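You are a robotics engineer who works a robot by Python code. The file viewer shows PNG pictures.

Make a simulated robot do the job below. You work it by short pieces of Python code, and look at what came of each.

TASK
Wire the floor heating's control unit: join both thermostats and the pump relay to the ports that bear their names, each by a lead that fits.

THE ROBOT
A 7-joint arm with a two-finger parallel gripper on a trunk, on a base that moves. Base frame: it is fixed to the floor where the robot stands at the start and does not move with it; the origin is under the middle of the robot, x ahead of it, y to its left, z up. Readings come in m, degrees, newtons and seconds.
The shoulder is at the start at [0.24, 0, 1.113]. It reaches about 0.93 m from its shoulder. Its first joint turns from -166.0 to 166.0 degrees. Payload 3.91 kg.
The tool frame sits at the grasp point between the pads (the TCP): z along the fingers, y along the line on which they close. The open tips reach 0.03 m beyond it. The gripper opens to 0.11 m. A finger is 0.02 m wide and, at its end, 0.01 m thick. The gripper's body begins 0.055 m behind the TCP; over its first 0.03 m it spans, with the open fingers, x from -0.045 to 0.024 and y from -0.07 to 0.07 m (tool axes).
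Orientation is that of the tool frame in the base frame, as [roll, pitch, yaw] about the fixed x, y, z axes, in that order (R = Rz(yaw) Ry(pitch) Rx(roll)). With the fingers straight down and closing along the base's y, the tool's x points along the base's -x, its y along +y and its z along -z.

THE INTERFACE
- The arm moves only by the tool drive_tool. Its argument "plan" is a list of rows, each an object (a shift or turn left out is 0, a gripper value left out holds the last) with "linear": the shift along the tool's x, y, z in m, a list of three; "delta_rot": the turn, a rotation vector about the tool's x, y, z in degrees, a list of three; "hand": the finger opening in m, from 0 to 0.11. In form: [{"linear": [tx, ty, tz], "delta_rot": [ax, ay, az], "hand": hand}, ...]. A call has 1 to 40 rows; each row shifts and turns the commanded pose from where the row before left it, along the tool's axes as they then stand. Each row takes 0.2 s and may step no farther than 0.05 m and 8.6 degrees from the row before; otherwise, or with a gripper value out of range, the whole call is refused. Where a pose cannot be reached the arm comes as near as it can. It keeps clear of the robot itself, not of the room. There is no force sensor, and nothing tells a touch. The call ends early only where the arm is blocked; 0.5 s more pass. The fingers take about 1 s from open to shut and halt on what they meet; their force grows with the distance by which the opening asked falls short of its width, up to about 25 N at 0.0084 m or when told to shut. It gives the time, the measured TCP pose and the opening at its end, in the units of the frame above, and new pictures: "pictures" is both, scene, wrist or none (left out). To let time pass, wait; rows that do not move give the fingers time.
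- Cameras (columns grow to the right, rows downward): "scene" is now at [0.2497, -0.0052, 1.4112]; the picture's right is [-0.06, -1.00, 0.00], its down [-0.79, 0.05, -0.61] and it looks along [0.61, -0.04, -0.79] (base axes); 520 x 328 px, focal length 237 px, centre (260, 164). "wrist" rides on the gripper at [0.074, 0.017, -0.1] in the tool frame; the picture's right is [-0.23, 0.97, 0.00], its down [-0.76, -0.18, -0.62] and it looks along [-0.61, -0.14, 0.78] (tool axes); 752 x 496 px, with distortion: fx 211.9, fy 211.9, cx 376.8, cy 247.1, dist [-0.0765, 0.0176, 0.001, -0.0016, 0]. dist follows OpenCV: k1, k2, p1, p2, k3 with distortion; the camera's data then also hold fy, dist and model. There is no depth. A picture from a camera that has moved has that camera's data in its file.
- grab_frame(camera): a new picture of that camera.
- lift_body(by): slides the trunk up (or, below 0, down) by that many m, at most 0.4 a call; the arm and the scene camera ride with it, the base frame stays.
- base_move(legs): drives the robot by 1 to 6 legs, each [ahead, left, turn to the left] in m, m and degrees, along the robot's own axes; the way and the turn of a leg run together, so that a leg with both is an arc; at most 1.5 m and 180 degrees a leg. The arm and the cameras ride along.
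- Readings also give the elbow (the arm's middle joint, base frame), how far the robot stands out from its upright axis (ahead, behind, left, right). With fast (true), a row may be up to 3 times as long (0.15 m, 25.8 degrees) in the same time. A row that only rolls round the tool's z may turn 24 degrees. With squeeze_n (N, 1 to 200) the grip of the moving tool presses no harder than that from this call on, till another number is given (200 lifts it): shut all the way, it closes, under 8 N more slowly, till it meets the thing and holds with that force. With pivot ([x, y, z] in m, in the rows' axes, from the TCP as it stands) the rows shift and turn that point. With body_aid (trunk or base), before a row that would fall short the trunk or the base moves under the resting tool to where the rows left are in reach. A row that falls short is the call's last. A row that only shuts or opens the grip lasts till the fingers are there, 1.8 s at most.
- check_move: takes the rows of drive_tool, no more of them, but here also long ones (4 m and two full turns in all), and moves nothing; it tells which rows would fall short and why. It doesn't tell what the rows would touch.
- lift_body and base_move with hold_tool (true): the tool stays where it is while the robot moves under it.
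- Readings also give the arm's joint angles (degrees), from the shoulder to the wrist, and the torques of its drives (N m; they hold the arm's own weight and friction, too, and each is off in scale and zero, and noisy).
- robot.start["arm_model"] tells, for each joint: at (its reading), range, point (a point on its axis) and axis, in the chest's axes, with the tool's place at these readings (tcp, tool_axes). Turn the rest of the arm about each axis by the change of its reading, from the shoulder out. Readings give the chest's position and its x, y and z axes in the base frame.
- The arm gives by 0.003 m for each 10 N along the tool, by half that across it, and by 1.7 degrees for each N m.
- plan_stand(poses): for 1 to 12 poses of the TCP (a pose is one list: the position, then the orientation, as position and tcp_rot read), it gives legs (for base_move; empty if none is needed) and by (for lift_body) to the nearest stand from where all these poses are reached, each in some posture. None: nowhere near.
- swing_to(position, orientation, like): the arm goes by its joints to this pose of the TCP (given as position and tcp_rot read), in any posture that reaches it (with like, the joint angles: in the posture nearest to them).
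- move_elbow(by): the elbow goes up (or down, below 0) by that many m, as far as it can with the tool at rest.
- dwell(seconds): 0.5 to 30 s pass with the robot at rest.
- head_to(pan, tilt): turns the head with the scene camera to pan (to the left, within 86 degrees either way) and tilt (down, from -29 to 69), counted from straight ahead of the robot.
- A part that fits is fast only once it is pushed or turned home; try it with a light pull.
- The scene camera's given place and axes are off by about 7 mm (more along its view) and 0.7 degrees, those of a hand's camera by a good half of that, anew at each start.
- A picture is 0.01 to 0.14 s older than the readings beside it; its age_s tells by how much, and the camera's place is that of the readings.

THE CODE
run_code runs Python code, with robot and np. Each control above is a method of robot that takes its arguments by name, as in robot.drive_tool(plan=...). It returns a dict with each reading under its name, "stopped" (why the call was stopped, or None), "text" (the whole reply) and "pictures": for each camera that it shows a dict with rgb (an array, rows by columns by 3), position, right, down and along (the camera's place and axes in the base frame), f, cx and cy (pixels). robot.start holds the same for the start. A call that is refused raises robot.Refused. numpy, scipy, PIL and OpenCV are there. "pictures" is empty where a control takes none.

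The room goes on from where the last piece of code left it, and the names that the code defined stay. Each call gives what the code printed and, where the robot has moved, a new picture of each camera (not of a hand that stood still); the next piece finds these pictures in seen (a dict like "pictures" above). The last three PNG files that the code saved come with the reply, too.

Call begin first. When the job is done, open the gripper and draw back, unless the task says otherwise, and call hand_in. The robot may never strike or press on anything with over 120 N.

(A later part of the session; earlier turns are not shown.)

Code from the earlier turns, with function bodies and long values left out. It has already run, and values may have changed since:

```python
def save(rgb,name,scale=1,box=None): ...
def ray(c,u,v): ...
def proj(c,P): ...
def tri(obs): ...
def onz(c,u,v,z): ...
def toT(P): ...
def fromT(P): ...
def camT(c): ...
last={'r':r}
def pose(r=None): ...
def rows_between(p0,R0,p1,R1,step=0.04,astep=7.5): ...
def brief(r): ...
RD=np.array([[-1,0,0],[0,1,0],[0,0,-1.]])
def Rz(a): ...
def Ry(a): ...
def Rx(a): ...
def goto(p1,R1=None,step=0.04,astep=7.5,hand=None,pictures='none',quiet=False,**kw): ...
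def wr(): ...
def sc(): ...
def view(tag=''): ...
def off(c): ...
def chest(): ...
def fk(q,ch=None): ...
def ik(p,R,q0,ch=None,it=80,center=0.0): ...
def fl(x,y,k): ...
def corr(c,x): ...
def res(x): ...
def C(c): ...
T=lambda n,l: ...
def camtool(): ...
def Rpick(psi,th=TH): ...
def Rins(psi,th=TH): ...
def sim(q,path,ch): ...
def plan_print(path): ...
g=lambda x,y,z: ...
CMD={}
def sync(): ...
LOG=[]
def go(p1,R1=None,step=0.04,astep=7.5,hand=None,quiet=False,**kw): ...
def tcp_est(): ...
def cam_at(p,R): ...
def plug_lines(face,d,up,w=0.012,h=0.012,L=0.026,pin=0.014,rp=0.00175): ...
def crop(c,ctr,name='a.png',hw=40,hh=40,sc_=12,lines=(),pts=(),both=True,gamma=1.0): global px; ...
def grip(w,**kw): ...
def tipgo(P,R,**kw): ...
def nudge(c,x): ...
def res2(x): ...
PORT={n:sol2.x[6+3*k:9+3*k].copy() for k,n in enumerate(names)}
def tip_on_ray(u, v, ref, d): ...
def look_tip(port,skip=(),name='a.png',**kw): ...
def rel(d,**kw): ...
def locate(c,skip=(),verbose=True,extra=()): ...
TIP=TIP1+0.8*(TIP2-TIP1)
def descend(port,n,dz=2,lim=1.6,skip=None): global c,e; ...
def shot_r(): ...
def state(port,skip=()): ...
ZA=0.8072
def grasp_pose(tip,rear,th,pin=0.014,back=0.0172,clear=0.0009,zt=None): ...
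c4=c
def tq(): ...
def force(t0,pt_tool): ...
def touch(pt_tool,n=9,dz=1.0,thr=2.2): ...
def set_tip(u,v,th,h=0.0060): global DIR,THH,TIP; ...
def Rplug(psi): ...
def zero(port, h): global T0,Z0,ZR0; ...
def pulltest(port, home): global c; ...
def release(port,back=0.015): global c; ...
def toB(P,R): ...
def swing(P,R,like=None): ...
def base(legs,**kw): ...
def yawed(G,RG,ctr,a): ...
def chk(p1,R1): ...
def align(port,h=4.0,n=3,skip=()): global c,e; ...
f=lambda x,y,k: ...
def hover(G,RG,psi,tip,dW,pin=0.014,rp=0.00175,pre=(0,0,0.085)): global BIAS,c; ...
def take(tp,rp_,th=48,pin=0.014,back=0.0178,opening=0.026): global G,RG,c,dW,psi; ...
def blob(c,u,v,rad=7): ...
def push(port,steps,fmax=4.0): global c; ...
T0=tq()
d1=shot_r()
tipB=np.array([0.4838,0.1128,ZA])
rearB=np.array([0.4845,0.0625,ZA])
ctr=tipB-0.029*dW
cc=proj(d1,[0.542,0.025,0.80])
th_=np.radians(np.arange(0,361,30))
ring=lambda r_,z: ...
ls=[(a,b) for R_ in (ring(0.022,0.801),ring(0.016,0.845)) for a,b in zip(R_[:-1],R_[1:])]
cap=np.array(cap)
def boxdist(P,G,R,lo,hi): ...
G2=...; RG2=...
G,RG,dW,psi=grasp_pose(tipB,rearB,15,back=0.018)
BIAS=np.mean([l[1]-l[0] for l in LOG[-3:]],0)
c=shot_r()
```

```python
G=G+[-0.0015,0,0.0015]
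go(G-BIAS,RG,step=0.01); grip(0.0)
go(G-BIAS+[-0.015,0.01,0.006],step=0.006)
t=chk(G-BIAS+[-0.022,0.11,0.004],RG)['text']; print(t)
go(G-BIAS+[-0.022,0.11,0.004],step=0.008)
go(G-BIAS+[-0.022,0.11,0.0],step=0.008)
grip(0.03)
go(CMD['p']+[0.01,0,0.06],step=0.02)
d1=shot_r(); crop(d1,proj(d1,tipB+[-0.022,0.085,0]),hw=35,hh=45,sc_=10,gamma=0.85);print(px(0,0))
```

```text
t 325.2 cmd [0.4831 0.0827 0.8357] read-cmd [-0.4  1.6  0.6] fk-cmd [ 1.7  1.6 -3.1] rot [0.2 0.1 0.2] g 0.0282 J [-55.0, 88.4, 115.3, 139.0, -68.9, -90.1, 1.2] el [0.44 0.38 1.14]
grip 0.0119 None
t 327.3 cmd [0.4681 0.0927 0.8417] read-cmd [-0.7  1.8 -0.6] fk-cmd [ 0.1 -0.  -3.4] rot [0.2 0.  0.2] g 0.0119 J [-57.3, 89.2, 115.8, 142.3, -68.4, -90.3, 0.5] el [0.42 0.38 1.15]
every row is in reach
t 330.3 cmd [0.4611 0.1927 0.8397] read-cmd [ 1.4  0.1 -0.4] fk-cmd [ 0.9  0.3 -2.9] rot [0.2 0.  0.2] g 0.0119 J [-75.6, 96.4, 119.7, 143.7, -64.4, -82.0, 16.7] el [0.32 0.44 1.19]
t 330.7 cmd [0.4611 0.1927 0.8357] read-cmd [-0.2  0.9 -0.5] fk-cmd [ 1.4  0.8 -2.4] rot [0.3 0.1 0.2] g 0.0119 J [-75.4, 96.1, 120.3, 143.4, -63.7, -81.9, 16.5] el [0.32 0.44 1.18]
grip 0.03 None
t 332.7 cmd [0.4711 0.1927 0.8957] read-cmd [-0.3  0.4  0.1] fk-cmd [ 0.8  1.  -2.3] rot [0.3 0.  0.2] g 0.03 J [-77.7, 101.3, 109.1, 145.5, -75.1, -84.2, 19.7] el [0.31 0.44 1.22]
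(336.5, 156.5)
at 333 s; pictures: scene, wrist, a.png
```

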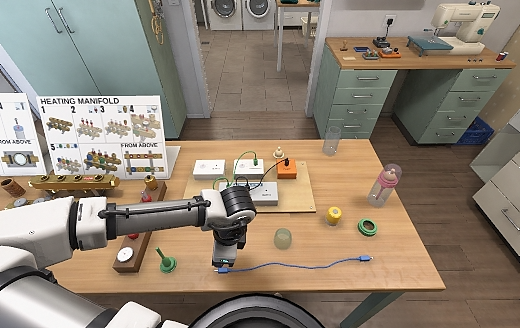

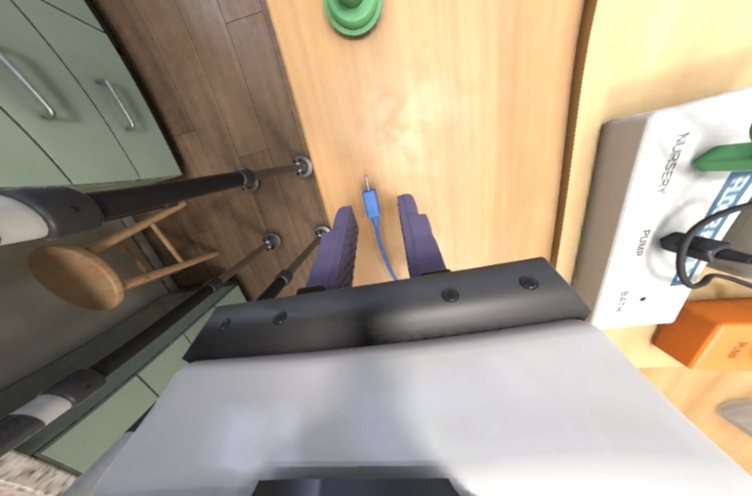

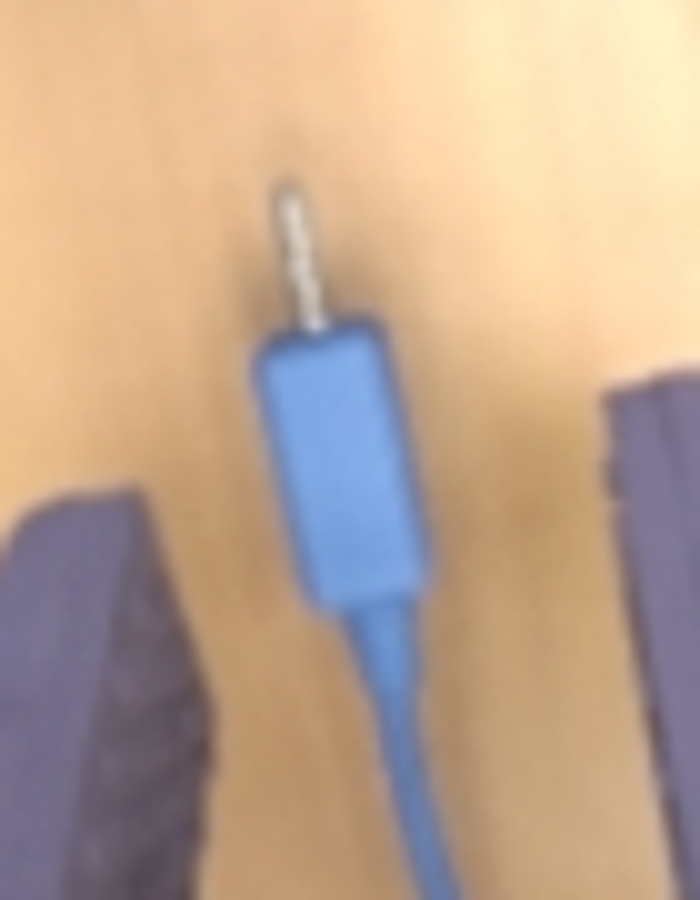

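```python
tipB=onz(d1,336.5+28.7,156.5+17.8,ZA); rearB=onz(d1,336.5+39.7,156.5+69.5,ZA); print(tipB,rearB)
G,RG,dW,psi=grasp_pose(tipB,rearB,48); print(G,psi,boxdist(cap,G,RG,[-0.045,-0.07,-0.085],[0.024,0.07,-0.055]),boxdist(cap,G,RG,[-0.06,-0.06,-0.2],[0.06,0.06,-0.085]))
print(chk(G+[0.025,0,0.07],Rpick(psi,38))['text'])
hover(G,RG,psi,tipB,dW,pre=(0.025,0,0.07))
```

```text
[0.4609 0.2248 0.8072] [0.461  0.1739 0.8072]
[0.461  0.178  0.8291] -89.88984479966906 0.0366014118601322 0.017502032325548075
every row is in reach
t 334.3 cmd [0.486  0.178  0.8991] read-cmd [1.7 0.1 0.4] fk-cmd [1.6 1.  6.7] rot [ 0.  -0.2 -0.3] g 0.0278 J [-54.7, 105.1, 115.7, 141.8, -76.9, -100.4, 2.7] el [0.43 0.37 1.23]
t 335.2 cmd [0.461  0.178  0.8791] read-cmd [2.5 0.7 1.4] fk-cmd [2.8 1.  7.1] rot [ 0.3  0.1 -0.3] g 0.0278 J [-43.8, 104.4, 126.0, 141.5, -77.1, -104.5, -8.3] el [0.48 0.32 1.22]
t 336.0 cmd [0.461  0.178  0.8591] read-cmd [ 1.5  0.8 -0.2] fk-cmd [1.5 0.8 5.7] rot [ 0.2  0.2 -0.1] g 0.0278 J [-42.7, 101.7, 129.0, 139.9, -74.3, -104.0, -9.2] el [0.48 0.32 1.21]
bias [0.0019 0.0005 0.0005]
(345.5, 179.5)
at 336 s; pictures: scene, wrist, a.png
```

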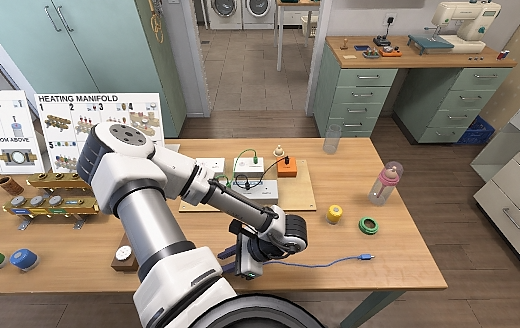

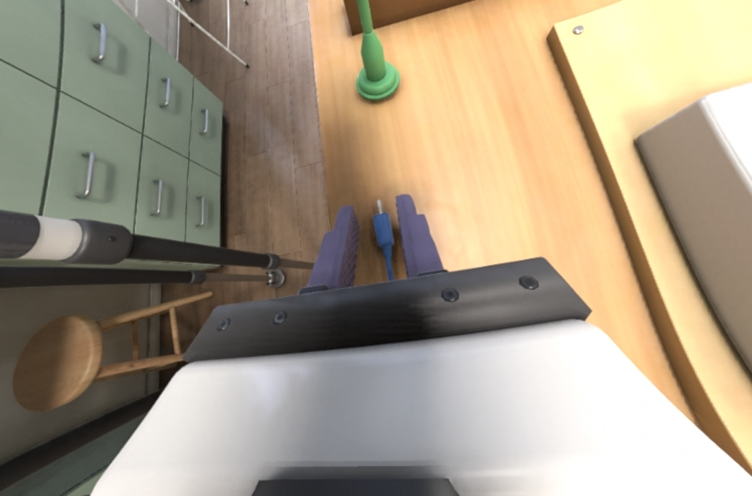

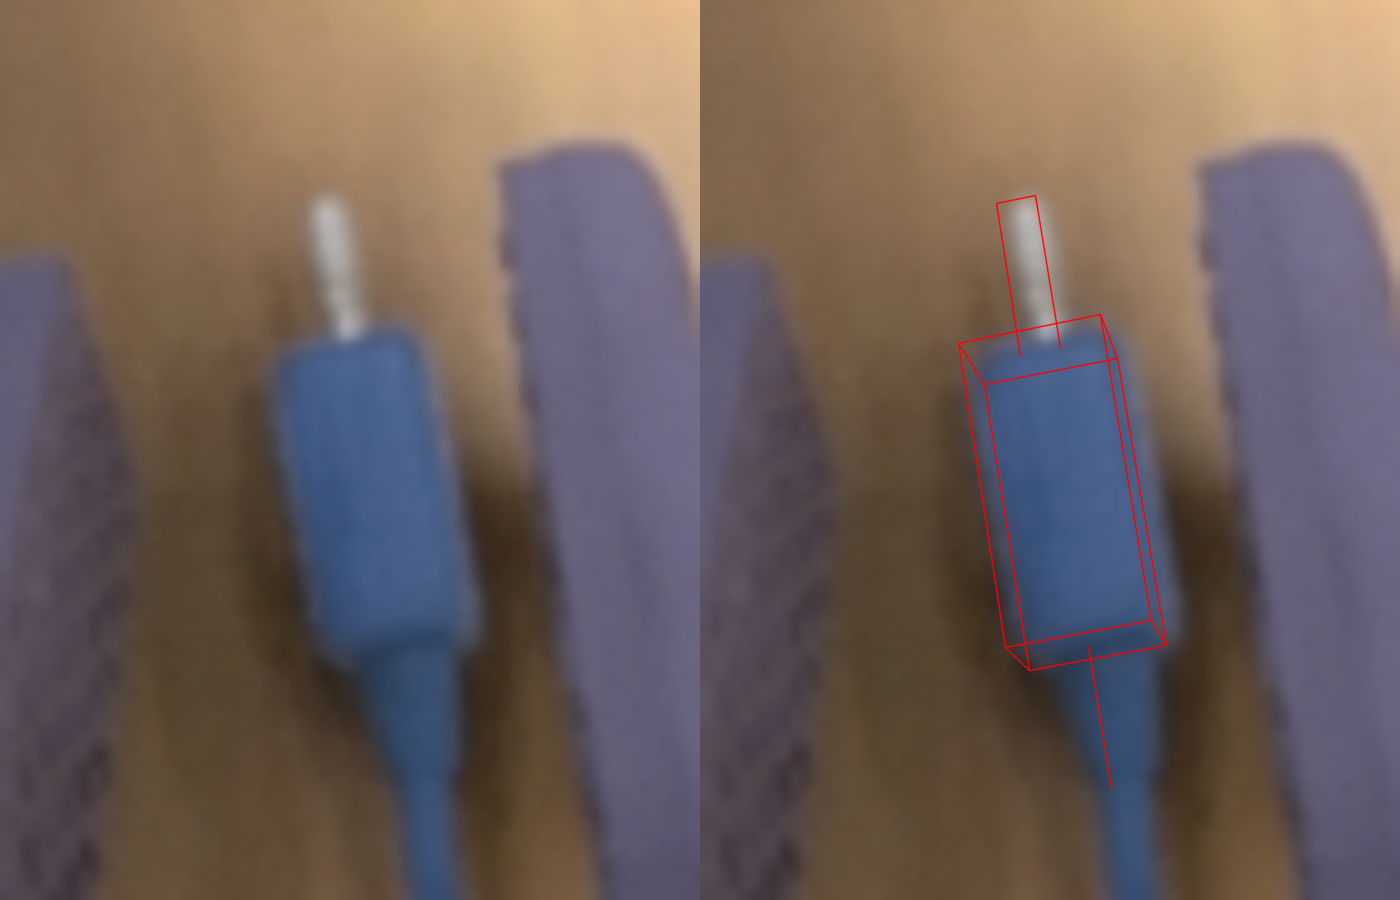

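```python
take((345.5+32.7,179.5+19.6),(345.5+42.6,179.5+77.8),pin=0.0145,back=0.0178)
```

```text
[0.4619 0.2249 0.8072] [0.4624 0.1734 0.8072] 0.05145582798304251
[0.4624 0.177  0.8291] -89.51065627009183
t 337.2 cmd [0.4604 0.1765 0.8436] read-cmd [2.6 0.3 0.2] fk-cmd [2.3 0.4 8.1] rot [0.3 0.3 0.1] g 0.0257 J [-41.3, 100.4, 130.8, 138.3, -73.7, -103.2, -10.2] el [0.49 0.31 1.19]
  z 0.8316 F [ 0.1  0.1 -0.9] fz -0.8 read-cmd [1.5 1.6 0.8]
  z 0.8306 F [-0.1 -0.7  0.9] fz 0.3 read-cmd [1.3 0.9 0.7]
  z 0.8296 F [-0.  -0.6  0.1] fz -0.3 read-cmd [ 0.7 -0.9 -0.4]
  z 0.8286 F [-0.2  0.5 -0.3] fz 0.1 read-cmd [-0.8  0.2 -0.4]
  z 0.8276 F [-0.1 -0.4  1. ] fz 0.6 read-cmd [0.6 0.6 0.7]
  z 0.8266 F [-0.1  0.3  2.3] fz 2.6 read-cmd [0.6 0.6 1.4]
contact 0.8278557948705205 expected 0.8276773995577461
grip 0.0121 None
(345.5, 164.5)
at 343 s; pictures: scene, wrist, a.png
```

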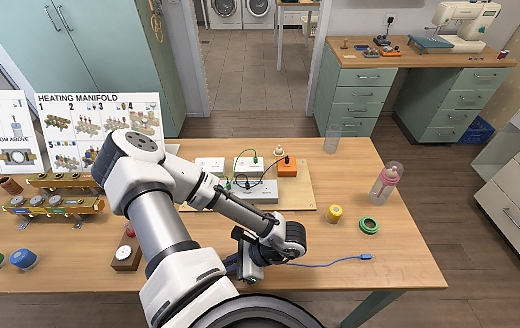

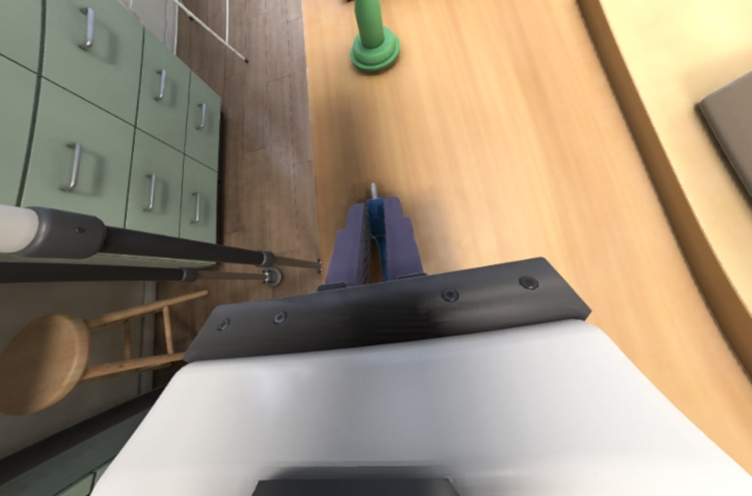

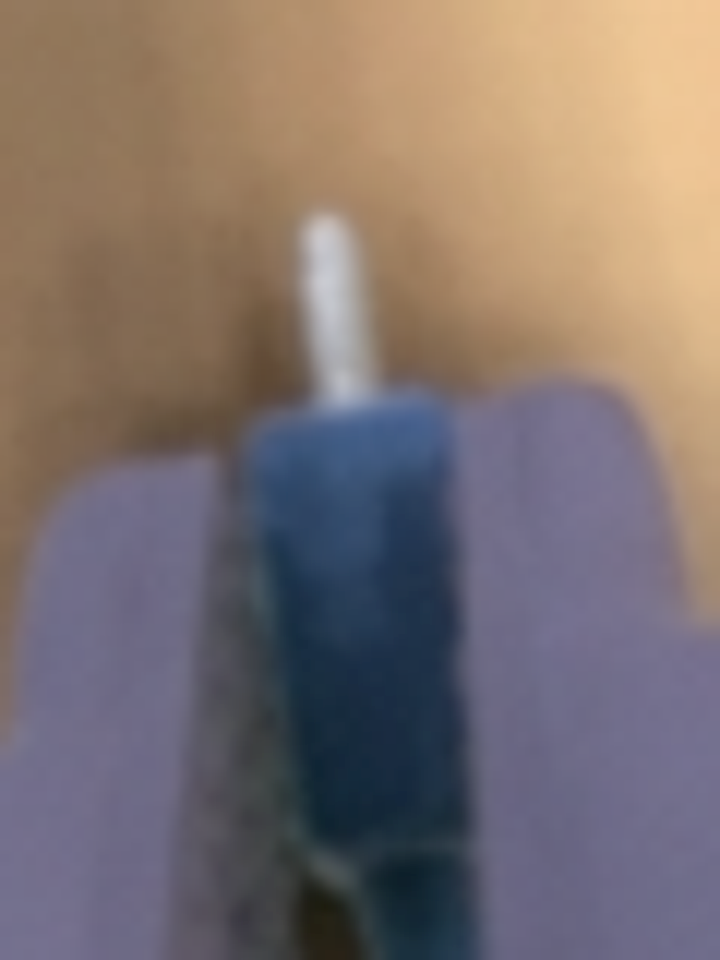

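```python
set_tip(372.5,182.2,48)
path=[('up',[0.47,0.16,0.88],Rpick(-90,42)),('1',[0.485,0.14,0.98],Rpick(-90,15)),('2',[0.475,0.15,1.10],Rpick(-92,-22)),('3',[0.46,0.24,1.13],Rpick(-88,-35)),('4',[0.445,0.31,1.145],Rpick(-75,-40))]
plan_print(path)
ims=[]
for nm,P,R in path:
    t=chk(P,R)['text']
    if 'every row' not in t: print(t); break
    go(P,R,step=0.012,astep=4); ims.append(sc()['rgb'][150:300,150:380])
save(np.vstack([np.hstack(ims[-4:-2]),np.hstack(ims[-2:])]),'b.png',3)
```

```text
TIP [0.0154 0.0001 0.0492] ahead of finger 0.017856844592937477
   up [ -45.  106.  122.  142.  -79. -100.   -6.] err 0.0 elbow [0.47 0.33 1.23] wrist [0.47 0.02 1.03]
   1 [-71. 104.  89. 145. -95. -93.  16.] err 0.0 elbow [0.35 0.42 1.24] wrist [0.48 0.09 1.18]
   2 [ -92.   91.   64.  136. -125.  -90.   42.] err 0.0 elbow [0.23 0.46 1.18] wrist [0.48 0.23 1.29]
   3 [-105.   85.   62.  126. -134.  -97.   56.] err 0.0 elbow [0.15 0.46 1.14] wrist [0.46 0.36 1.3 ]
   4 [-113.   83.   61.  119. -136.  -98.   56.] err 0.0 elbow [0.09 0.44 1.13] wrist [0.41 0.44 1.3 ]
t 344.0 cmd [0.47 0.16 0.88] read-cmd [-0.2  0.4  0.6] fk-cmd [0.8 0.9 8.4] rot [0.1 0.1 0.1] g 0.0121 J [-45.7, 104.5, 121.7, 141.6, -78.3, -101.2, -6.0] el [0.47 0.33 1.23]
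t 346.3 cmd [0.485 0.14  0.98 ] read-cmd [0.9 0.9 0.3] fk-cmd [1.2 1.1 5.5] rot [ 0.2 -0.  -0.1] g 0.0121 J [-71.1, 105.8, 90.2, 145.0, -94.7, -91.6, 16.2] el [0.35 0.41 1.25]
t 348.8 cmd [0.475 0.15  1.1  ] read-cmd [1.4 2.5 0. ] fk-cmd [1.2 2.  0.8] rot [-0.1  0.   0.2] g 0.0121 J [-92.2, 90.2, 65.1, 136.8, -123.9, -90.3, 41.6] el [0.22 0.46 1.17]
t 351.0 cmd [0.46 0.24 1.13] read-cmd [0.4 0.2 0.7] fk-cmd [ 1.8  0.1 12. ] rot [ 0.2 -0.2  0.1] g 0.0121 J [-102.6, 82.7, 60.1, 125.8, -133.1, -99.2, 52.7] el [0.16 0.46 1.12]
t 353.2 cmd [0.445 0.31  1.145] read-cmd [-0.2  0.7  1.5] fk-cmd [ 1.8  1.  10. ] rot [0.1 0.1 0.3] g 0.0121 J [-110.9, 80.3, 58.8, 119.1, -133.9, -101.0, 52.5] el [0.11 0.45 1.11]
at 354 s; pictures: scene, wrist, b.png
```

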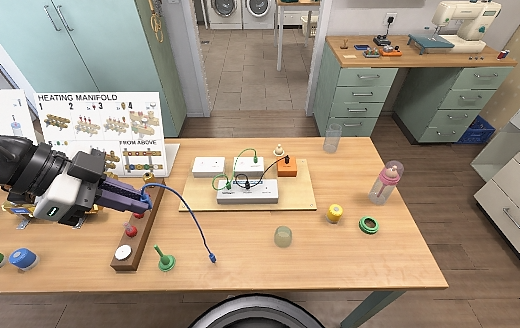

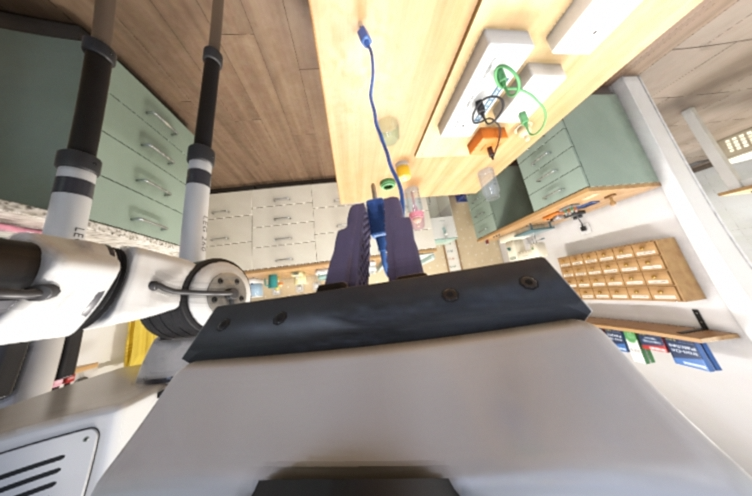

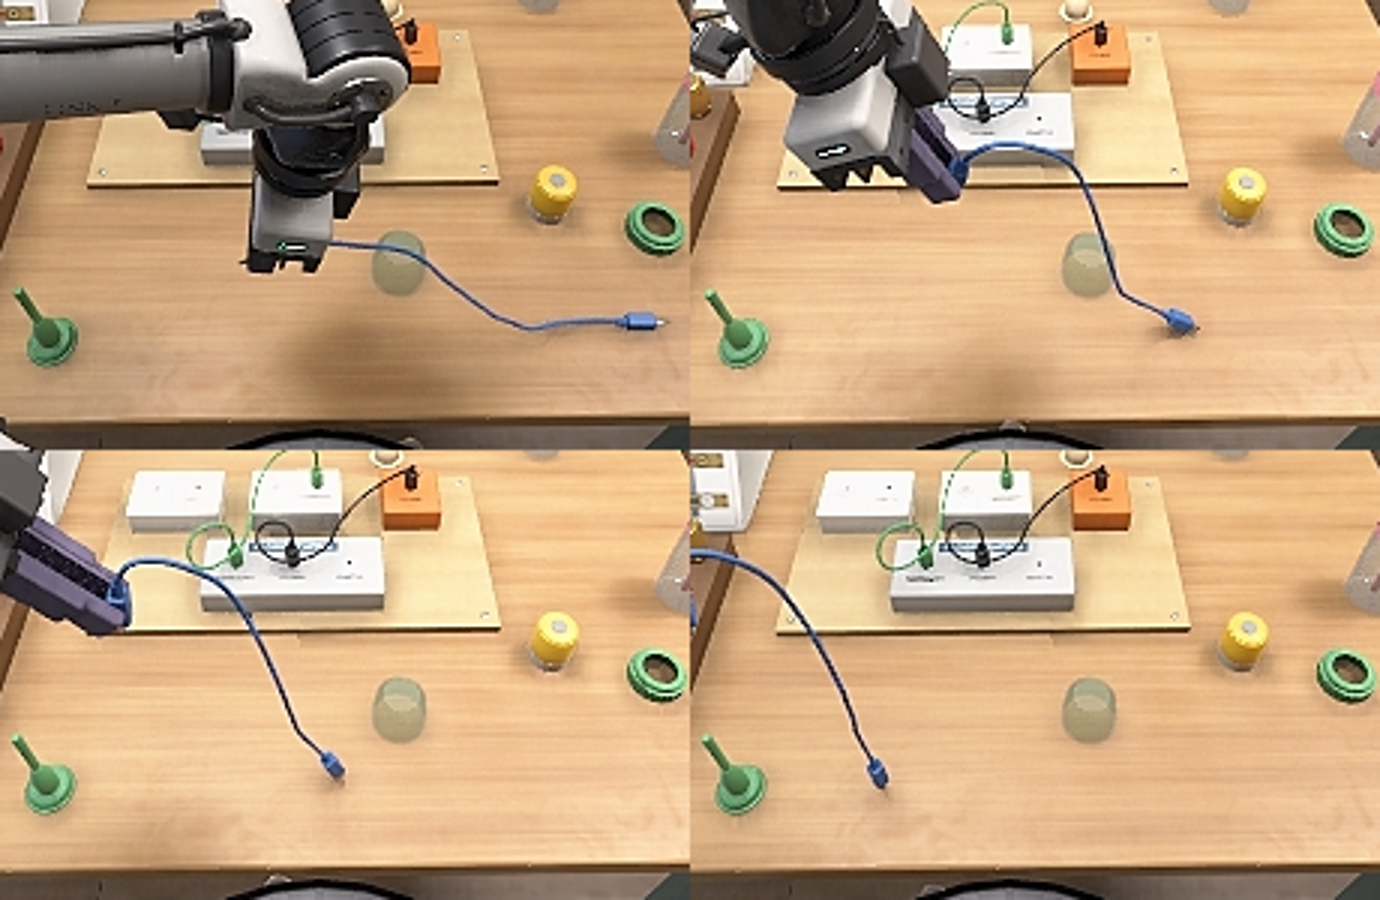

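```python
RI=Rplug(32)
path=[('a',[0.44,0.305,1.125],Rpick(-70,-40)),('b',[0.50,0.22,1.10],Rpick(-55,-40)),('c',[0.57,0.13,1.06],Rpick(-15,-41)),('d',[0.63,0.07,1.01],Rpick(20,-42)),('e',PORT['cB']+[-0.003,0,0.05]-RI@TIP,RI)]
plan_print(path)
ims=[]
for nm,P,R in path:
    t=chk(P,R)['text']
    if 'every row' not in t: print(t); break
    go(P,R,step=0.012,astep=4); ims.append(sc()['rgb'][150:300,150:380])
    if toT(last['r']['elbow'])[2]<1.09:
        r=robot.move_elbow(by=0.08); last['r']=r; print('elbow',toT(r['elbow']))
save(np.vstack([np.hstack(ims[-4:-2]),np.hstack(ims[-2:])]),'b.png',3)
```

```text
a [-116.   80.   62.  124. -132.  -96.   52.] err 0.0 elbow [0.08 0.44 1.11] wrist [0.39 0.43 1.28]
   b [-108.   78.   64.  136. -117.  -80.   24.] err 0.0 elbow [0.13 0.45 1.09] wrist [0.42 0.33 1.26]
   c [-90.  86.  74. 146. -72. -73. -48.] err 0.0357 elbow [0.24 0.46 1.14] wrist [0.46 0.18 1.22]
   d [ -57.   96.   90.  141.  -53.  -96. -104.] err 0.0367 elbow [0.43 0.38 1.19] wrist [0.5  0.02 1.16]
   e [ -46.   94.  101.  127.  -48.  -97. -115.] err 0.0 elbow [0.48 0.33 1.17] wrist [ 0.57 -0.01  1.1 ]
t 354.4 cmd [0.44  0.305 1.125] read-cmd [ 0.5 -0.3  0. ] fk-cmd [ 1.6 -0.2  9.6] rot [ 0.1 -0.  -0.1] g 0.0121 J [-114.4, 78.3, 60.8, 123.4, -131.1, -97.6, 50.0] el [0.09 0.44 1.1 ]
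t 357.0 cmd [0.5  0.22 1.1 ] read-cmd [ 1.7  0.4 -0.1] fk-cmd [ 1.9 -0.6  6.1] rot [ 0.2  0.1 -0. ] g 0.0121 J [-109.2, 80.6, 66.3, 136.1, -118.3, -77.2, 25.7] el [0.12 0.45 1.11]
would fall short: row 1 (row 1: joint 4 at its end (1 is at the shoulder); short by 0.044 m and 15.0 degrees; the last pose is in reach with the trunk moved by -0.1 m; with body_aid the robot looks for a place from which the rows are in reach)
Traceback (most recent call last):
  File "code86", line 11, in <module>
    save(np.vstack([np.hstack(ims[-4:-2]),np.hstack(ims[-2:])]),'b.png',3)
                    ~~~~~~~~~^^^^^^^^^^^^
ValueError: need at least one array to concatenate
at 357 s; pictures: scene, wrist
```

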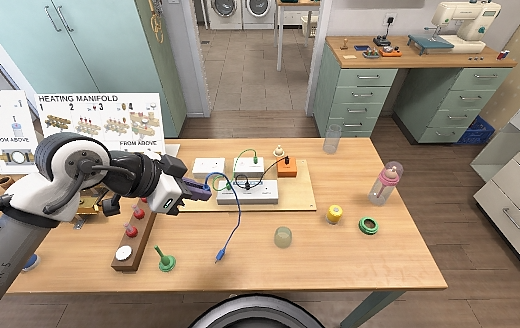

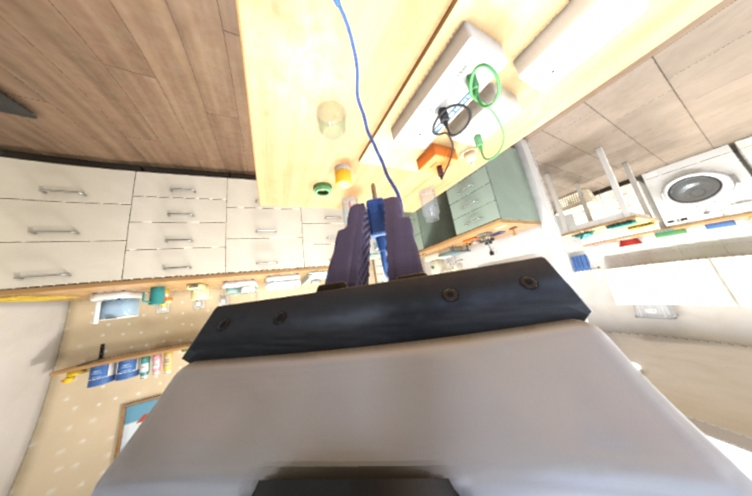

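```python
path=[('c',[0.60,0.155,1.045],Rpick(-30,-38)),('d',[0.64,0.09,1.02],Rpick(10,-38)),('d2',[0.66,0.06,0.99],Rpick(28,-41)),('e',PORT['cB']+[-0.003,0,0.045]-RI@TIP,RI)]
plan_print(path)
ims=[]
for nm,P,R in path:
    t=chk(P,R)['text']
    if 'every row' not in t: print(t); break
    go(P,R,step=0.012,astep=4); ims.append(wr()['rgb'][:280,130:630])
    if toT(last['r']['elbow'])[2]<1.09:
        r=robot.move_elbow(by=0.08); last['r']=r; print('elbow',toT(r['elbow']))
save(np.vstack(ims),'b.png',1.3)
```

```text
c [-91.  83.  77. 139. -83. -68. -20.] err 0.0 elbow [0.24 0.46 1.11] wrist [0.49 0.22 1.21]
   d [-65.  92.  85. 139. -57. -89. -85.] err 0.0 elbow [0.39 0.41 1.17] wrist [0.52 0.07 1.18]
   d2 [ -50.   97.   95.  133.  -54.  -97. -112.] err 0.0 elbow [0.46 0.35 1.2 ] wrist [ 0.54 -0.    1.14]
   e [ -46.   93.  102.  127.  -47.  -96. -115.] err 0.0 elbow [0.48 0.33 1.17] wrist [ 0.57 -0.01  1.09]
t 359.9 cmd [0.6   0.155 1.045] read-cmd [1.3 0.7 1.2] fk-cmd [1.8 0.6 9.2] rot [-0.1  0.   0. ] g 0.0121 J [-92.4, 90.6, 79.7, 139.2, -85.6, -60.0, -20.5] el [0.23 0.46 1.16]
t 363.2 cmd [0.64 0.09 1.02] read-cmd [1.5 1.5 0.9] fk-cmd [ 2.   1.4 11.4] rot [0.1 0.2 0. ] g 0.0121 J [-65.1, 97.7, 86.6, 139.0, -59.8, -83.8, -87.6] el [0.39 0.41 1.2 ]
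t 364.6 cmd [0.66 0.06 0.99] read-cmd [0.1 0.5 0.8] fk-cmd [0.8 0.2 6.4] rot [ 0.4 -0.   0.1] g 0.0121 J [-49.4, 95.5, 94.3, 132.5, -52.9, -98.9, -110.8] el [0.47 0.35 1.19]
t 366.1 cmd [0.6839 0.059  0.94  ] read-cmd [ 0.3  2.2 -1. ] fk-cmd [0.6 2.7 6.6] rot [0.1 0.2 0. ] g 0.0121 J [-46.1, 91.9, 101.3, 126.5, -46.6, -97.6, -114.2] el [0.48 0.33 1.16]
at 366 s; pictures: scene, wrist, b.png
```

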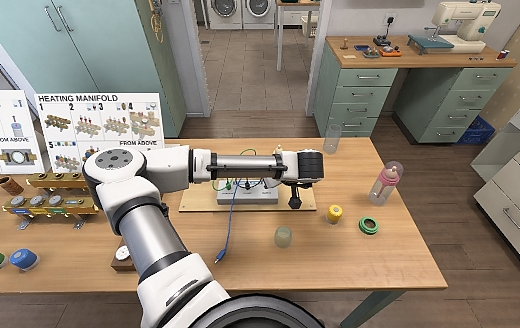

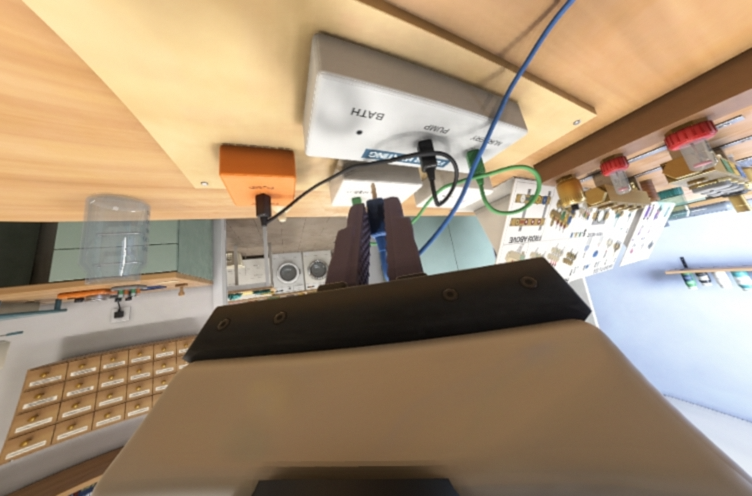

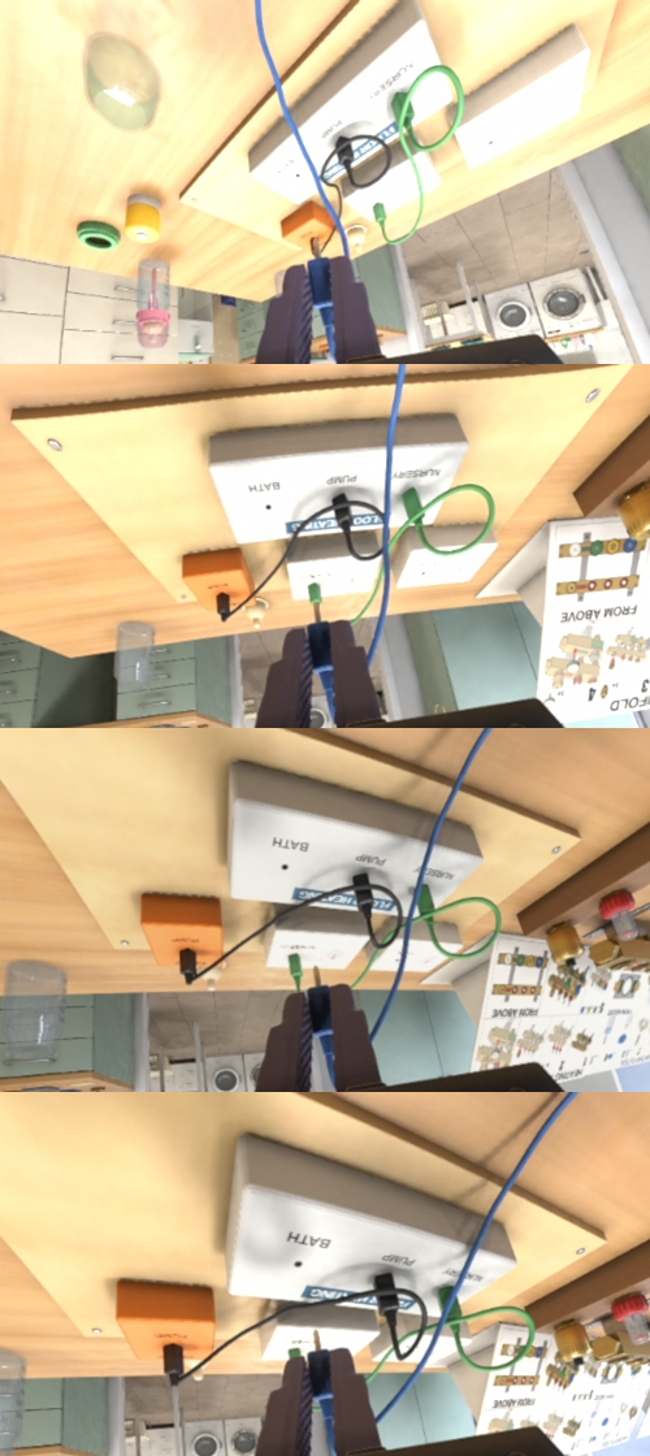

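```python
BIAS=np.mean([l[1]-l[0] for l in LOG[-4:]],0)
tipgo(PORT['cB']+[-0.003,0,0.025],RI,step=0.008)
tipgo(PORT['cB']+[0,0,0.008],RI,step=0.008)
c,e=look_tip('cB',skip=['tB']);print(px(0,0))
```

```text
t 367.1 cmd [0.6831 0.0578 0.9196] read-cmd [0.4 1.4 0.4] fk-cmd [ 1.8  0.7 10.5] rot [0.1 0.2 0. ] g 0.0121 J [-45.2, 91.3, 103.7, 125.8, -45.0, -96.4, -115.6] el [0.48 0.33 1.15]
t 368.2 cmd [0.6861 0.0578 0.9026] read-cmd [ 1.2  1.2 -0.1] fk-cmd [1.4 0.9 9.8] rot [0.1 0.2 0. ] g 0.0121 J [-44.8, 89.7, 105.7, 124.6, -42.7, -95.6, -115.8] el [0.48 0.32 1.14]
  landmarks ['cB'] res [0. 0.] shift [0.1 0.8 0.7] [ 0.01 -0.01  0.01]
tip-port mm [0.25 0.8  8.13] dir [-0.003  0.002 -1.   ]
(347.5, 153.5)
at 368 s; pictures: scene, wrist, a.png
```

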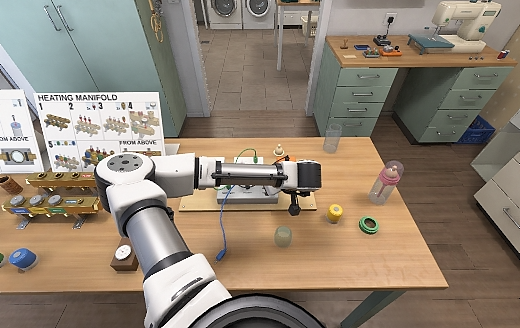

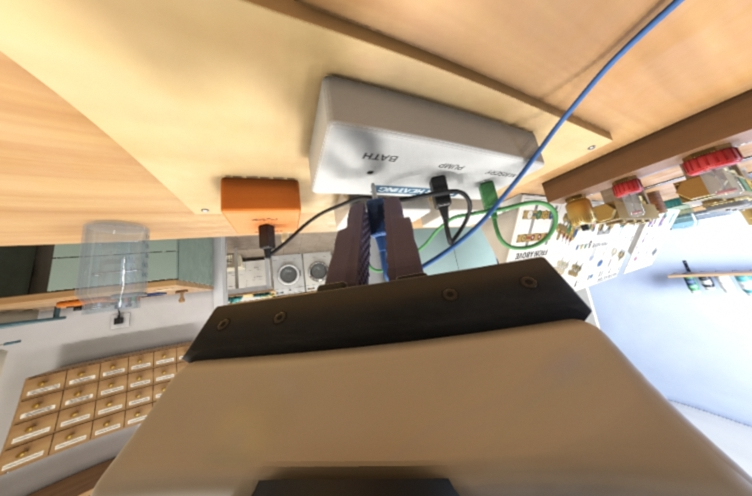

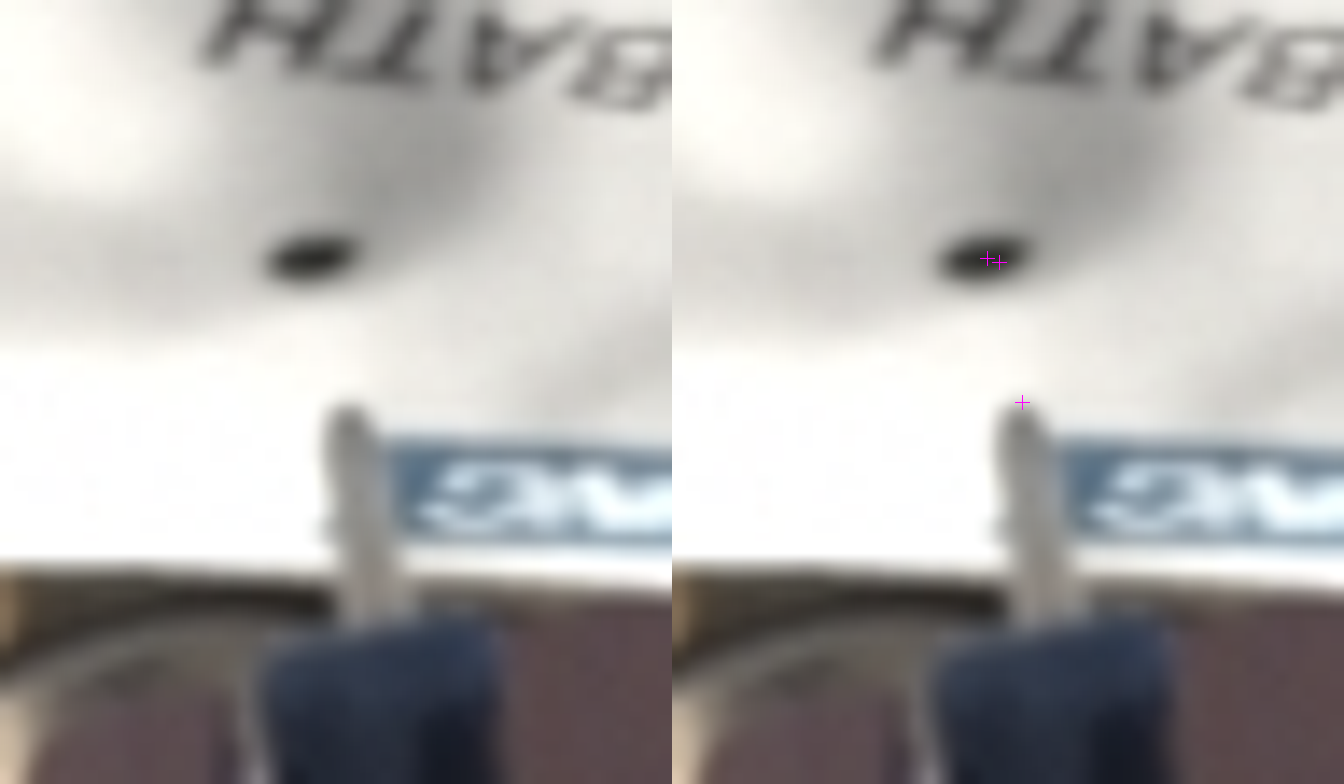

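```python
def shot_t():
    global BIAS
    BIAS=np.mean([l[1]-l[0] for l in LOG[-6:]],0)
    c0=view(); c=cam_at(*tcp_est()); c['rgb']=c0['rgb']; c['tcp']=tcp_est(); return c
def align(port,h=4.0,n=3,skip=()):
    global c,e
    for k in range(n):
        c=locate(shot_t(),skip=skip,verbose=False); p,R=c['tcp']; e=(p+R@TIP-PORT[port])*1000
        print('  align',e.round(2),[m for m,_ in c['ob']])
        if (np.hypot(*e[:2])<0.3 and abs(e[2]-h)<0.8) or k==n-1: break
        rel([-e[0],-e[1],h-e[2]])
    return e
e=align('cB',h=4.5,n=4,skip=['tB']); zero('cB',e[2]); push('cB',[1.5]*6,fmax=3.5)
```

```text
align [-0.1   0.61  8.36] ['cB']
  align [-0.15  0.5   4.02] ['cB']
  align [ 0.12 -0.31  4.74] ['cB']
  align [ 0.38 -0.16  4.74] ['cB']
  cmd depth -1.2 read depth -0.9 F [ 0.3  0.  -0.1] fz 0.2 read-cmd [1.3 1.8 0. ]
  cmd depth 0.3 read depth 1.2 F [-0.3 -0.4  0.3] fz -0.1 read-cmd [ 1.4  0.7 -0.6]
  cmd depth 1.8 read depth 0.8 F [-0.3 -0.4  1. ] fz 0.5 read-cmd [1.3 1.4 1.3]
  cmd depth 3.3 read depth 1.0 F [-1.9 -0.1  4.3] fz 2.3 read-cmd [1.3 1.5 2.6]
  limit
at 372 s; pictures: scene, wrist, a.png
```

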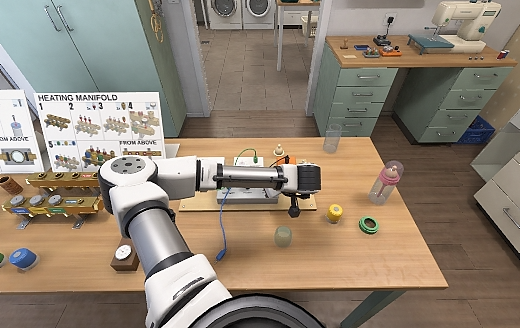

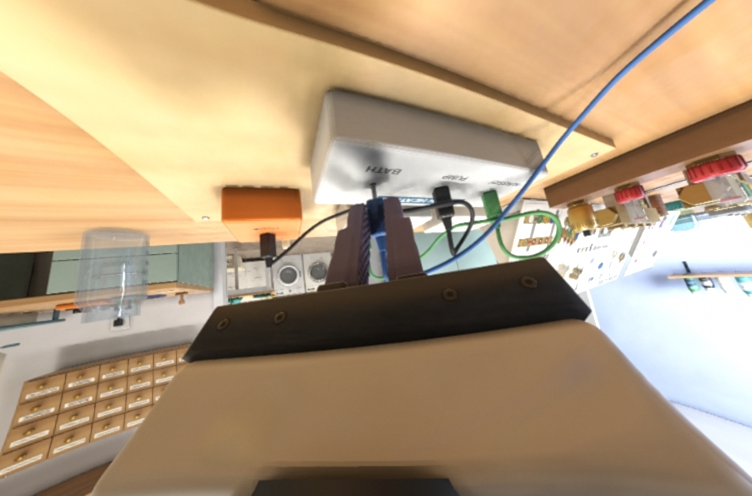

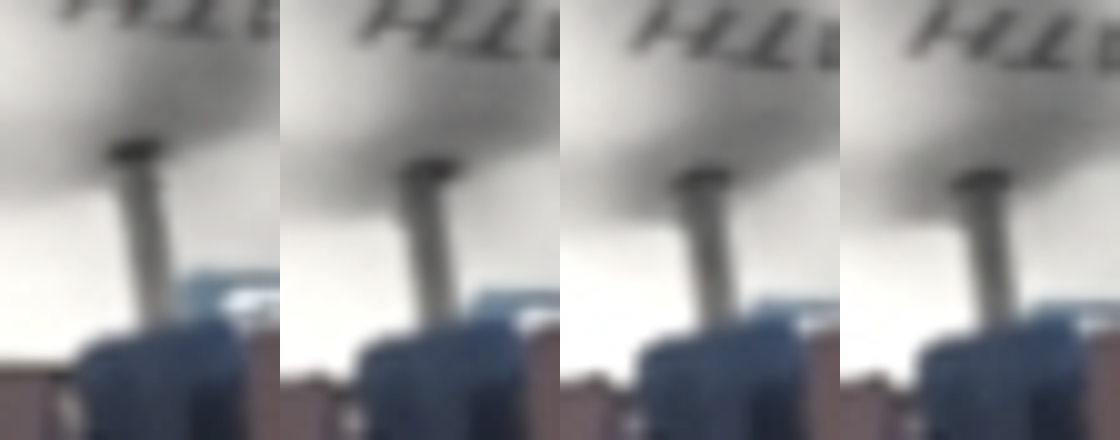

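```python
fw=np.array([np.cos(np.radians(32)),np.sin(np.radians(32)),0])
rel([0,0,1.5]); rel(-1.3*fw); print(force(T0,TIP))
push('cB',[1.5]*4,fmax=4.5)
```

```text
(array([-0.3031,  0.8471,  0.4585]), np.float64(0.3743447013009105))
  cmd depth 3.3 read depth 2.3 F [-0.3  1.4  0.9] fz 1.0 read-cmd [0.6 2.4 1.3]
  cmd depth 4.8 read depth 4.1 F [0.2 2.5 3.2] fz 4.1 read-cmd [2.2 1.2 1. ]
  cmd depth 6.3 read depth 6.4 F [0.5 2.3 4.3] fz 5.4 read-cmd [1.1 1.9 0.2]
  cmd depth 7.8 read depth 7.5 F [0.5 2.8 3.9] fz 5.1 read-cmd [1.2 0.9 0.6]
at 376 s; pictures: scene, wrist, a.png
```

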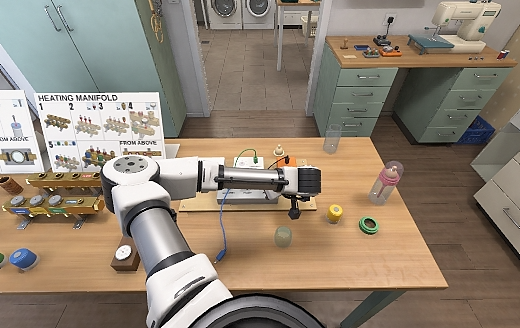

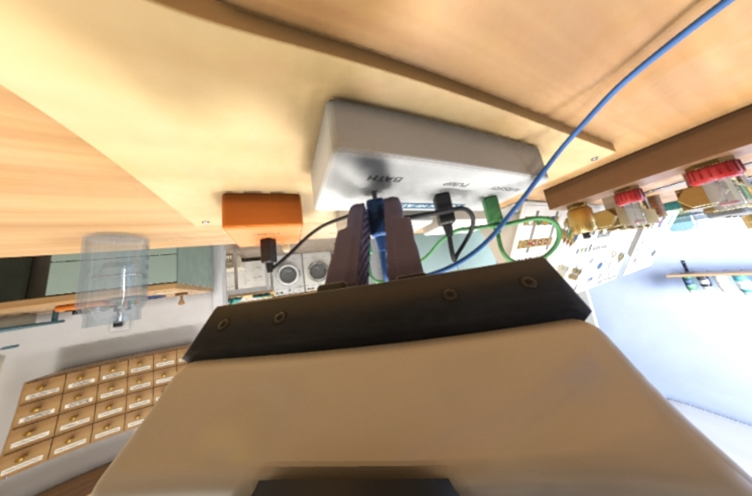

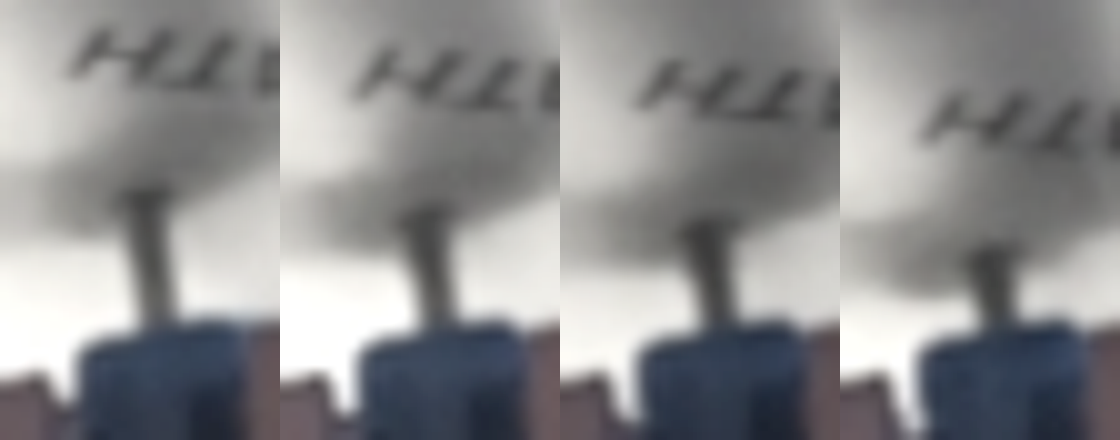

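```python
rel([0,1.1,0]); print(force(T0,TIP))
push('cB',[1.5]*13,fmax=17)
```

```text
(array([0.6861, 1.5275, 2.4365]), np.float64(3.547680690680188))
  cmd depth 9.3 read depth 7.1 F [0.  1.3 4. ] fz 4.4 read-cmd [0.4 0.4 2.5]
  cmd depth 10.8 read depth 8.7 F [0.1 1.2 6.3] fz 6.8 read-cmd [-0.   0.5  2.4]
  cmd depth 12.3 read depth 8.6 F [ 0.4 -0.4  8.8] fz 9.2 read-cmd [0.  0.3 4. ]
  cmd depth 13.8 read depth 9.4 F [ 0.1  0.7 11.3] fz 11.5 read-cmd [-0.4  0.3  4.7]
  cmd depth 15.3 read depth 10.9 F [ 0.5 -0.3 13.2] fz 13.6 read-cmd [0.4 1.5 4.7]
  cmd depth 16.8 read depth 13.2 F [ 0.3 -0.4 10.4] fz 10.6 read-cmd [0.6 0.  3.9]
t 379.2 cmd [0.6851 0.0574 0.876 ] read-cmd [1.3 0.8 5. ] fk-cmd [ 1.8  1.  12. ] rot [ 0.2 -0.5 -0.1] g 0.0121 J [-44.2, 87.9, 108.9, 123.6, -39.2, -94.6, -117.4] el [0.49 0.33 1.13]
  cmd depth 18.3 read depth 13.6 F [ 0.5 -0.6 10.7] fz 11.1 read-cmd [1.3 0.8 5. ]
t 379.6 cmd [0.6851 0.0574 0.8745] read-cmd [1.3 0.8 6.5] fk-cmd [ 2.   0.5 13.9] rot [ 0.3 -0.6  0. ] g 0.0121 J [-44.1, 87.9, 108.9, 123.6, -39.1, -94.7, -117.4] el [0.48 0.32 1.12]
  cmd depth 19.8 read depth 13.6 F [ 0.6 -0.5 13.6] fz 14.1 read-cmd [1.3 0.8 6.5]
t 379.9 cmd [0.6851 0.0574 0.873 ] read-cmd [1.2 0.8 7.9] fk-cmd [ 1.8  0.5 14.6] rot [ 0.2 -0.7 -0.1] g 0.0121 J [-44.1, 87.8, 109.0, 123.6, -38.9, -94.7, -117.5] el [0.48 0.32 1.12]
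  cmd depth 21.3 read depth 13.7 F [ 0.3 -0.5 16.7] fz 16.9 read-cmd [1.2 0.8 7.9]
t 380.3 cmd [0.6851 0.0574 0.8715] read-cmd [1.1 0.7 9.3] fk-cmd [ 2.1  0.7 15.5] rot [ 0.5 -0.9  0.1] g 0.0121 J [-44.0, 87.7, 109.1, 123.5, -38.7, -94.9, -117.6] el [0.48 0.32 1.12]
  cmd depth 22.8 read depth 13.8 F [ 0.6  1.5 20.8] fz 21.8 read-cmd [1.1 0.7 9.3]
  limit
at 380 s; pictures: scene, wrist, a.png
```

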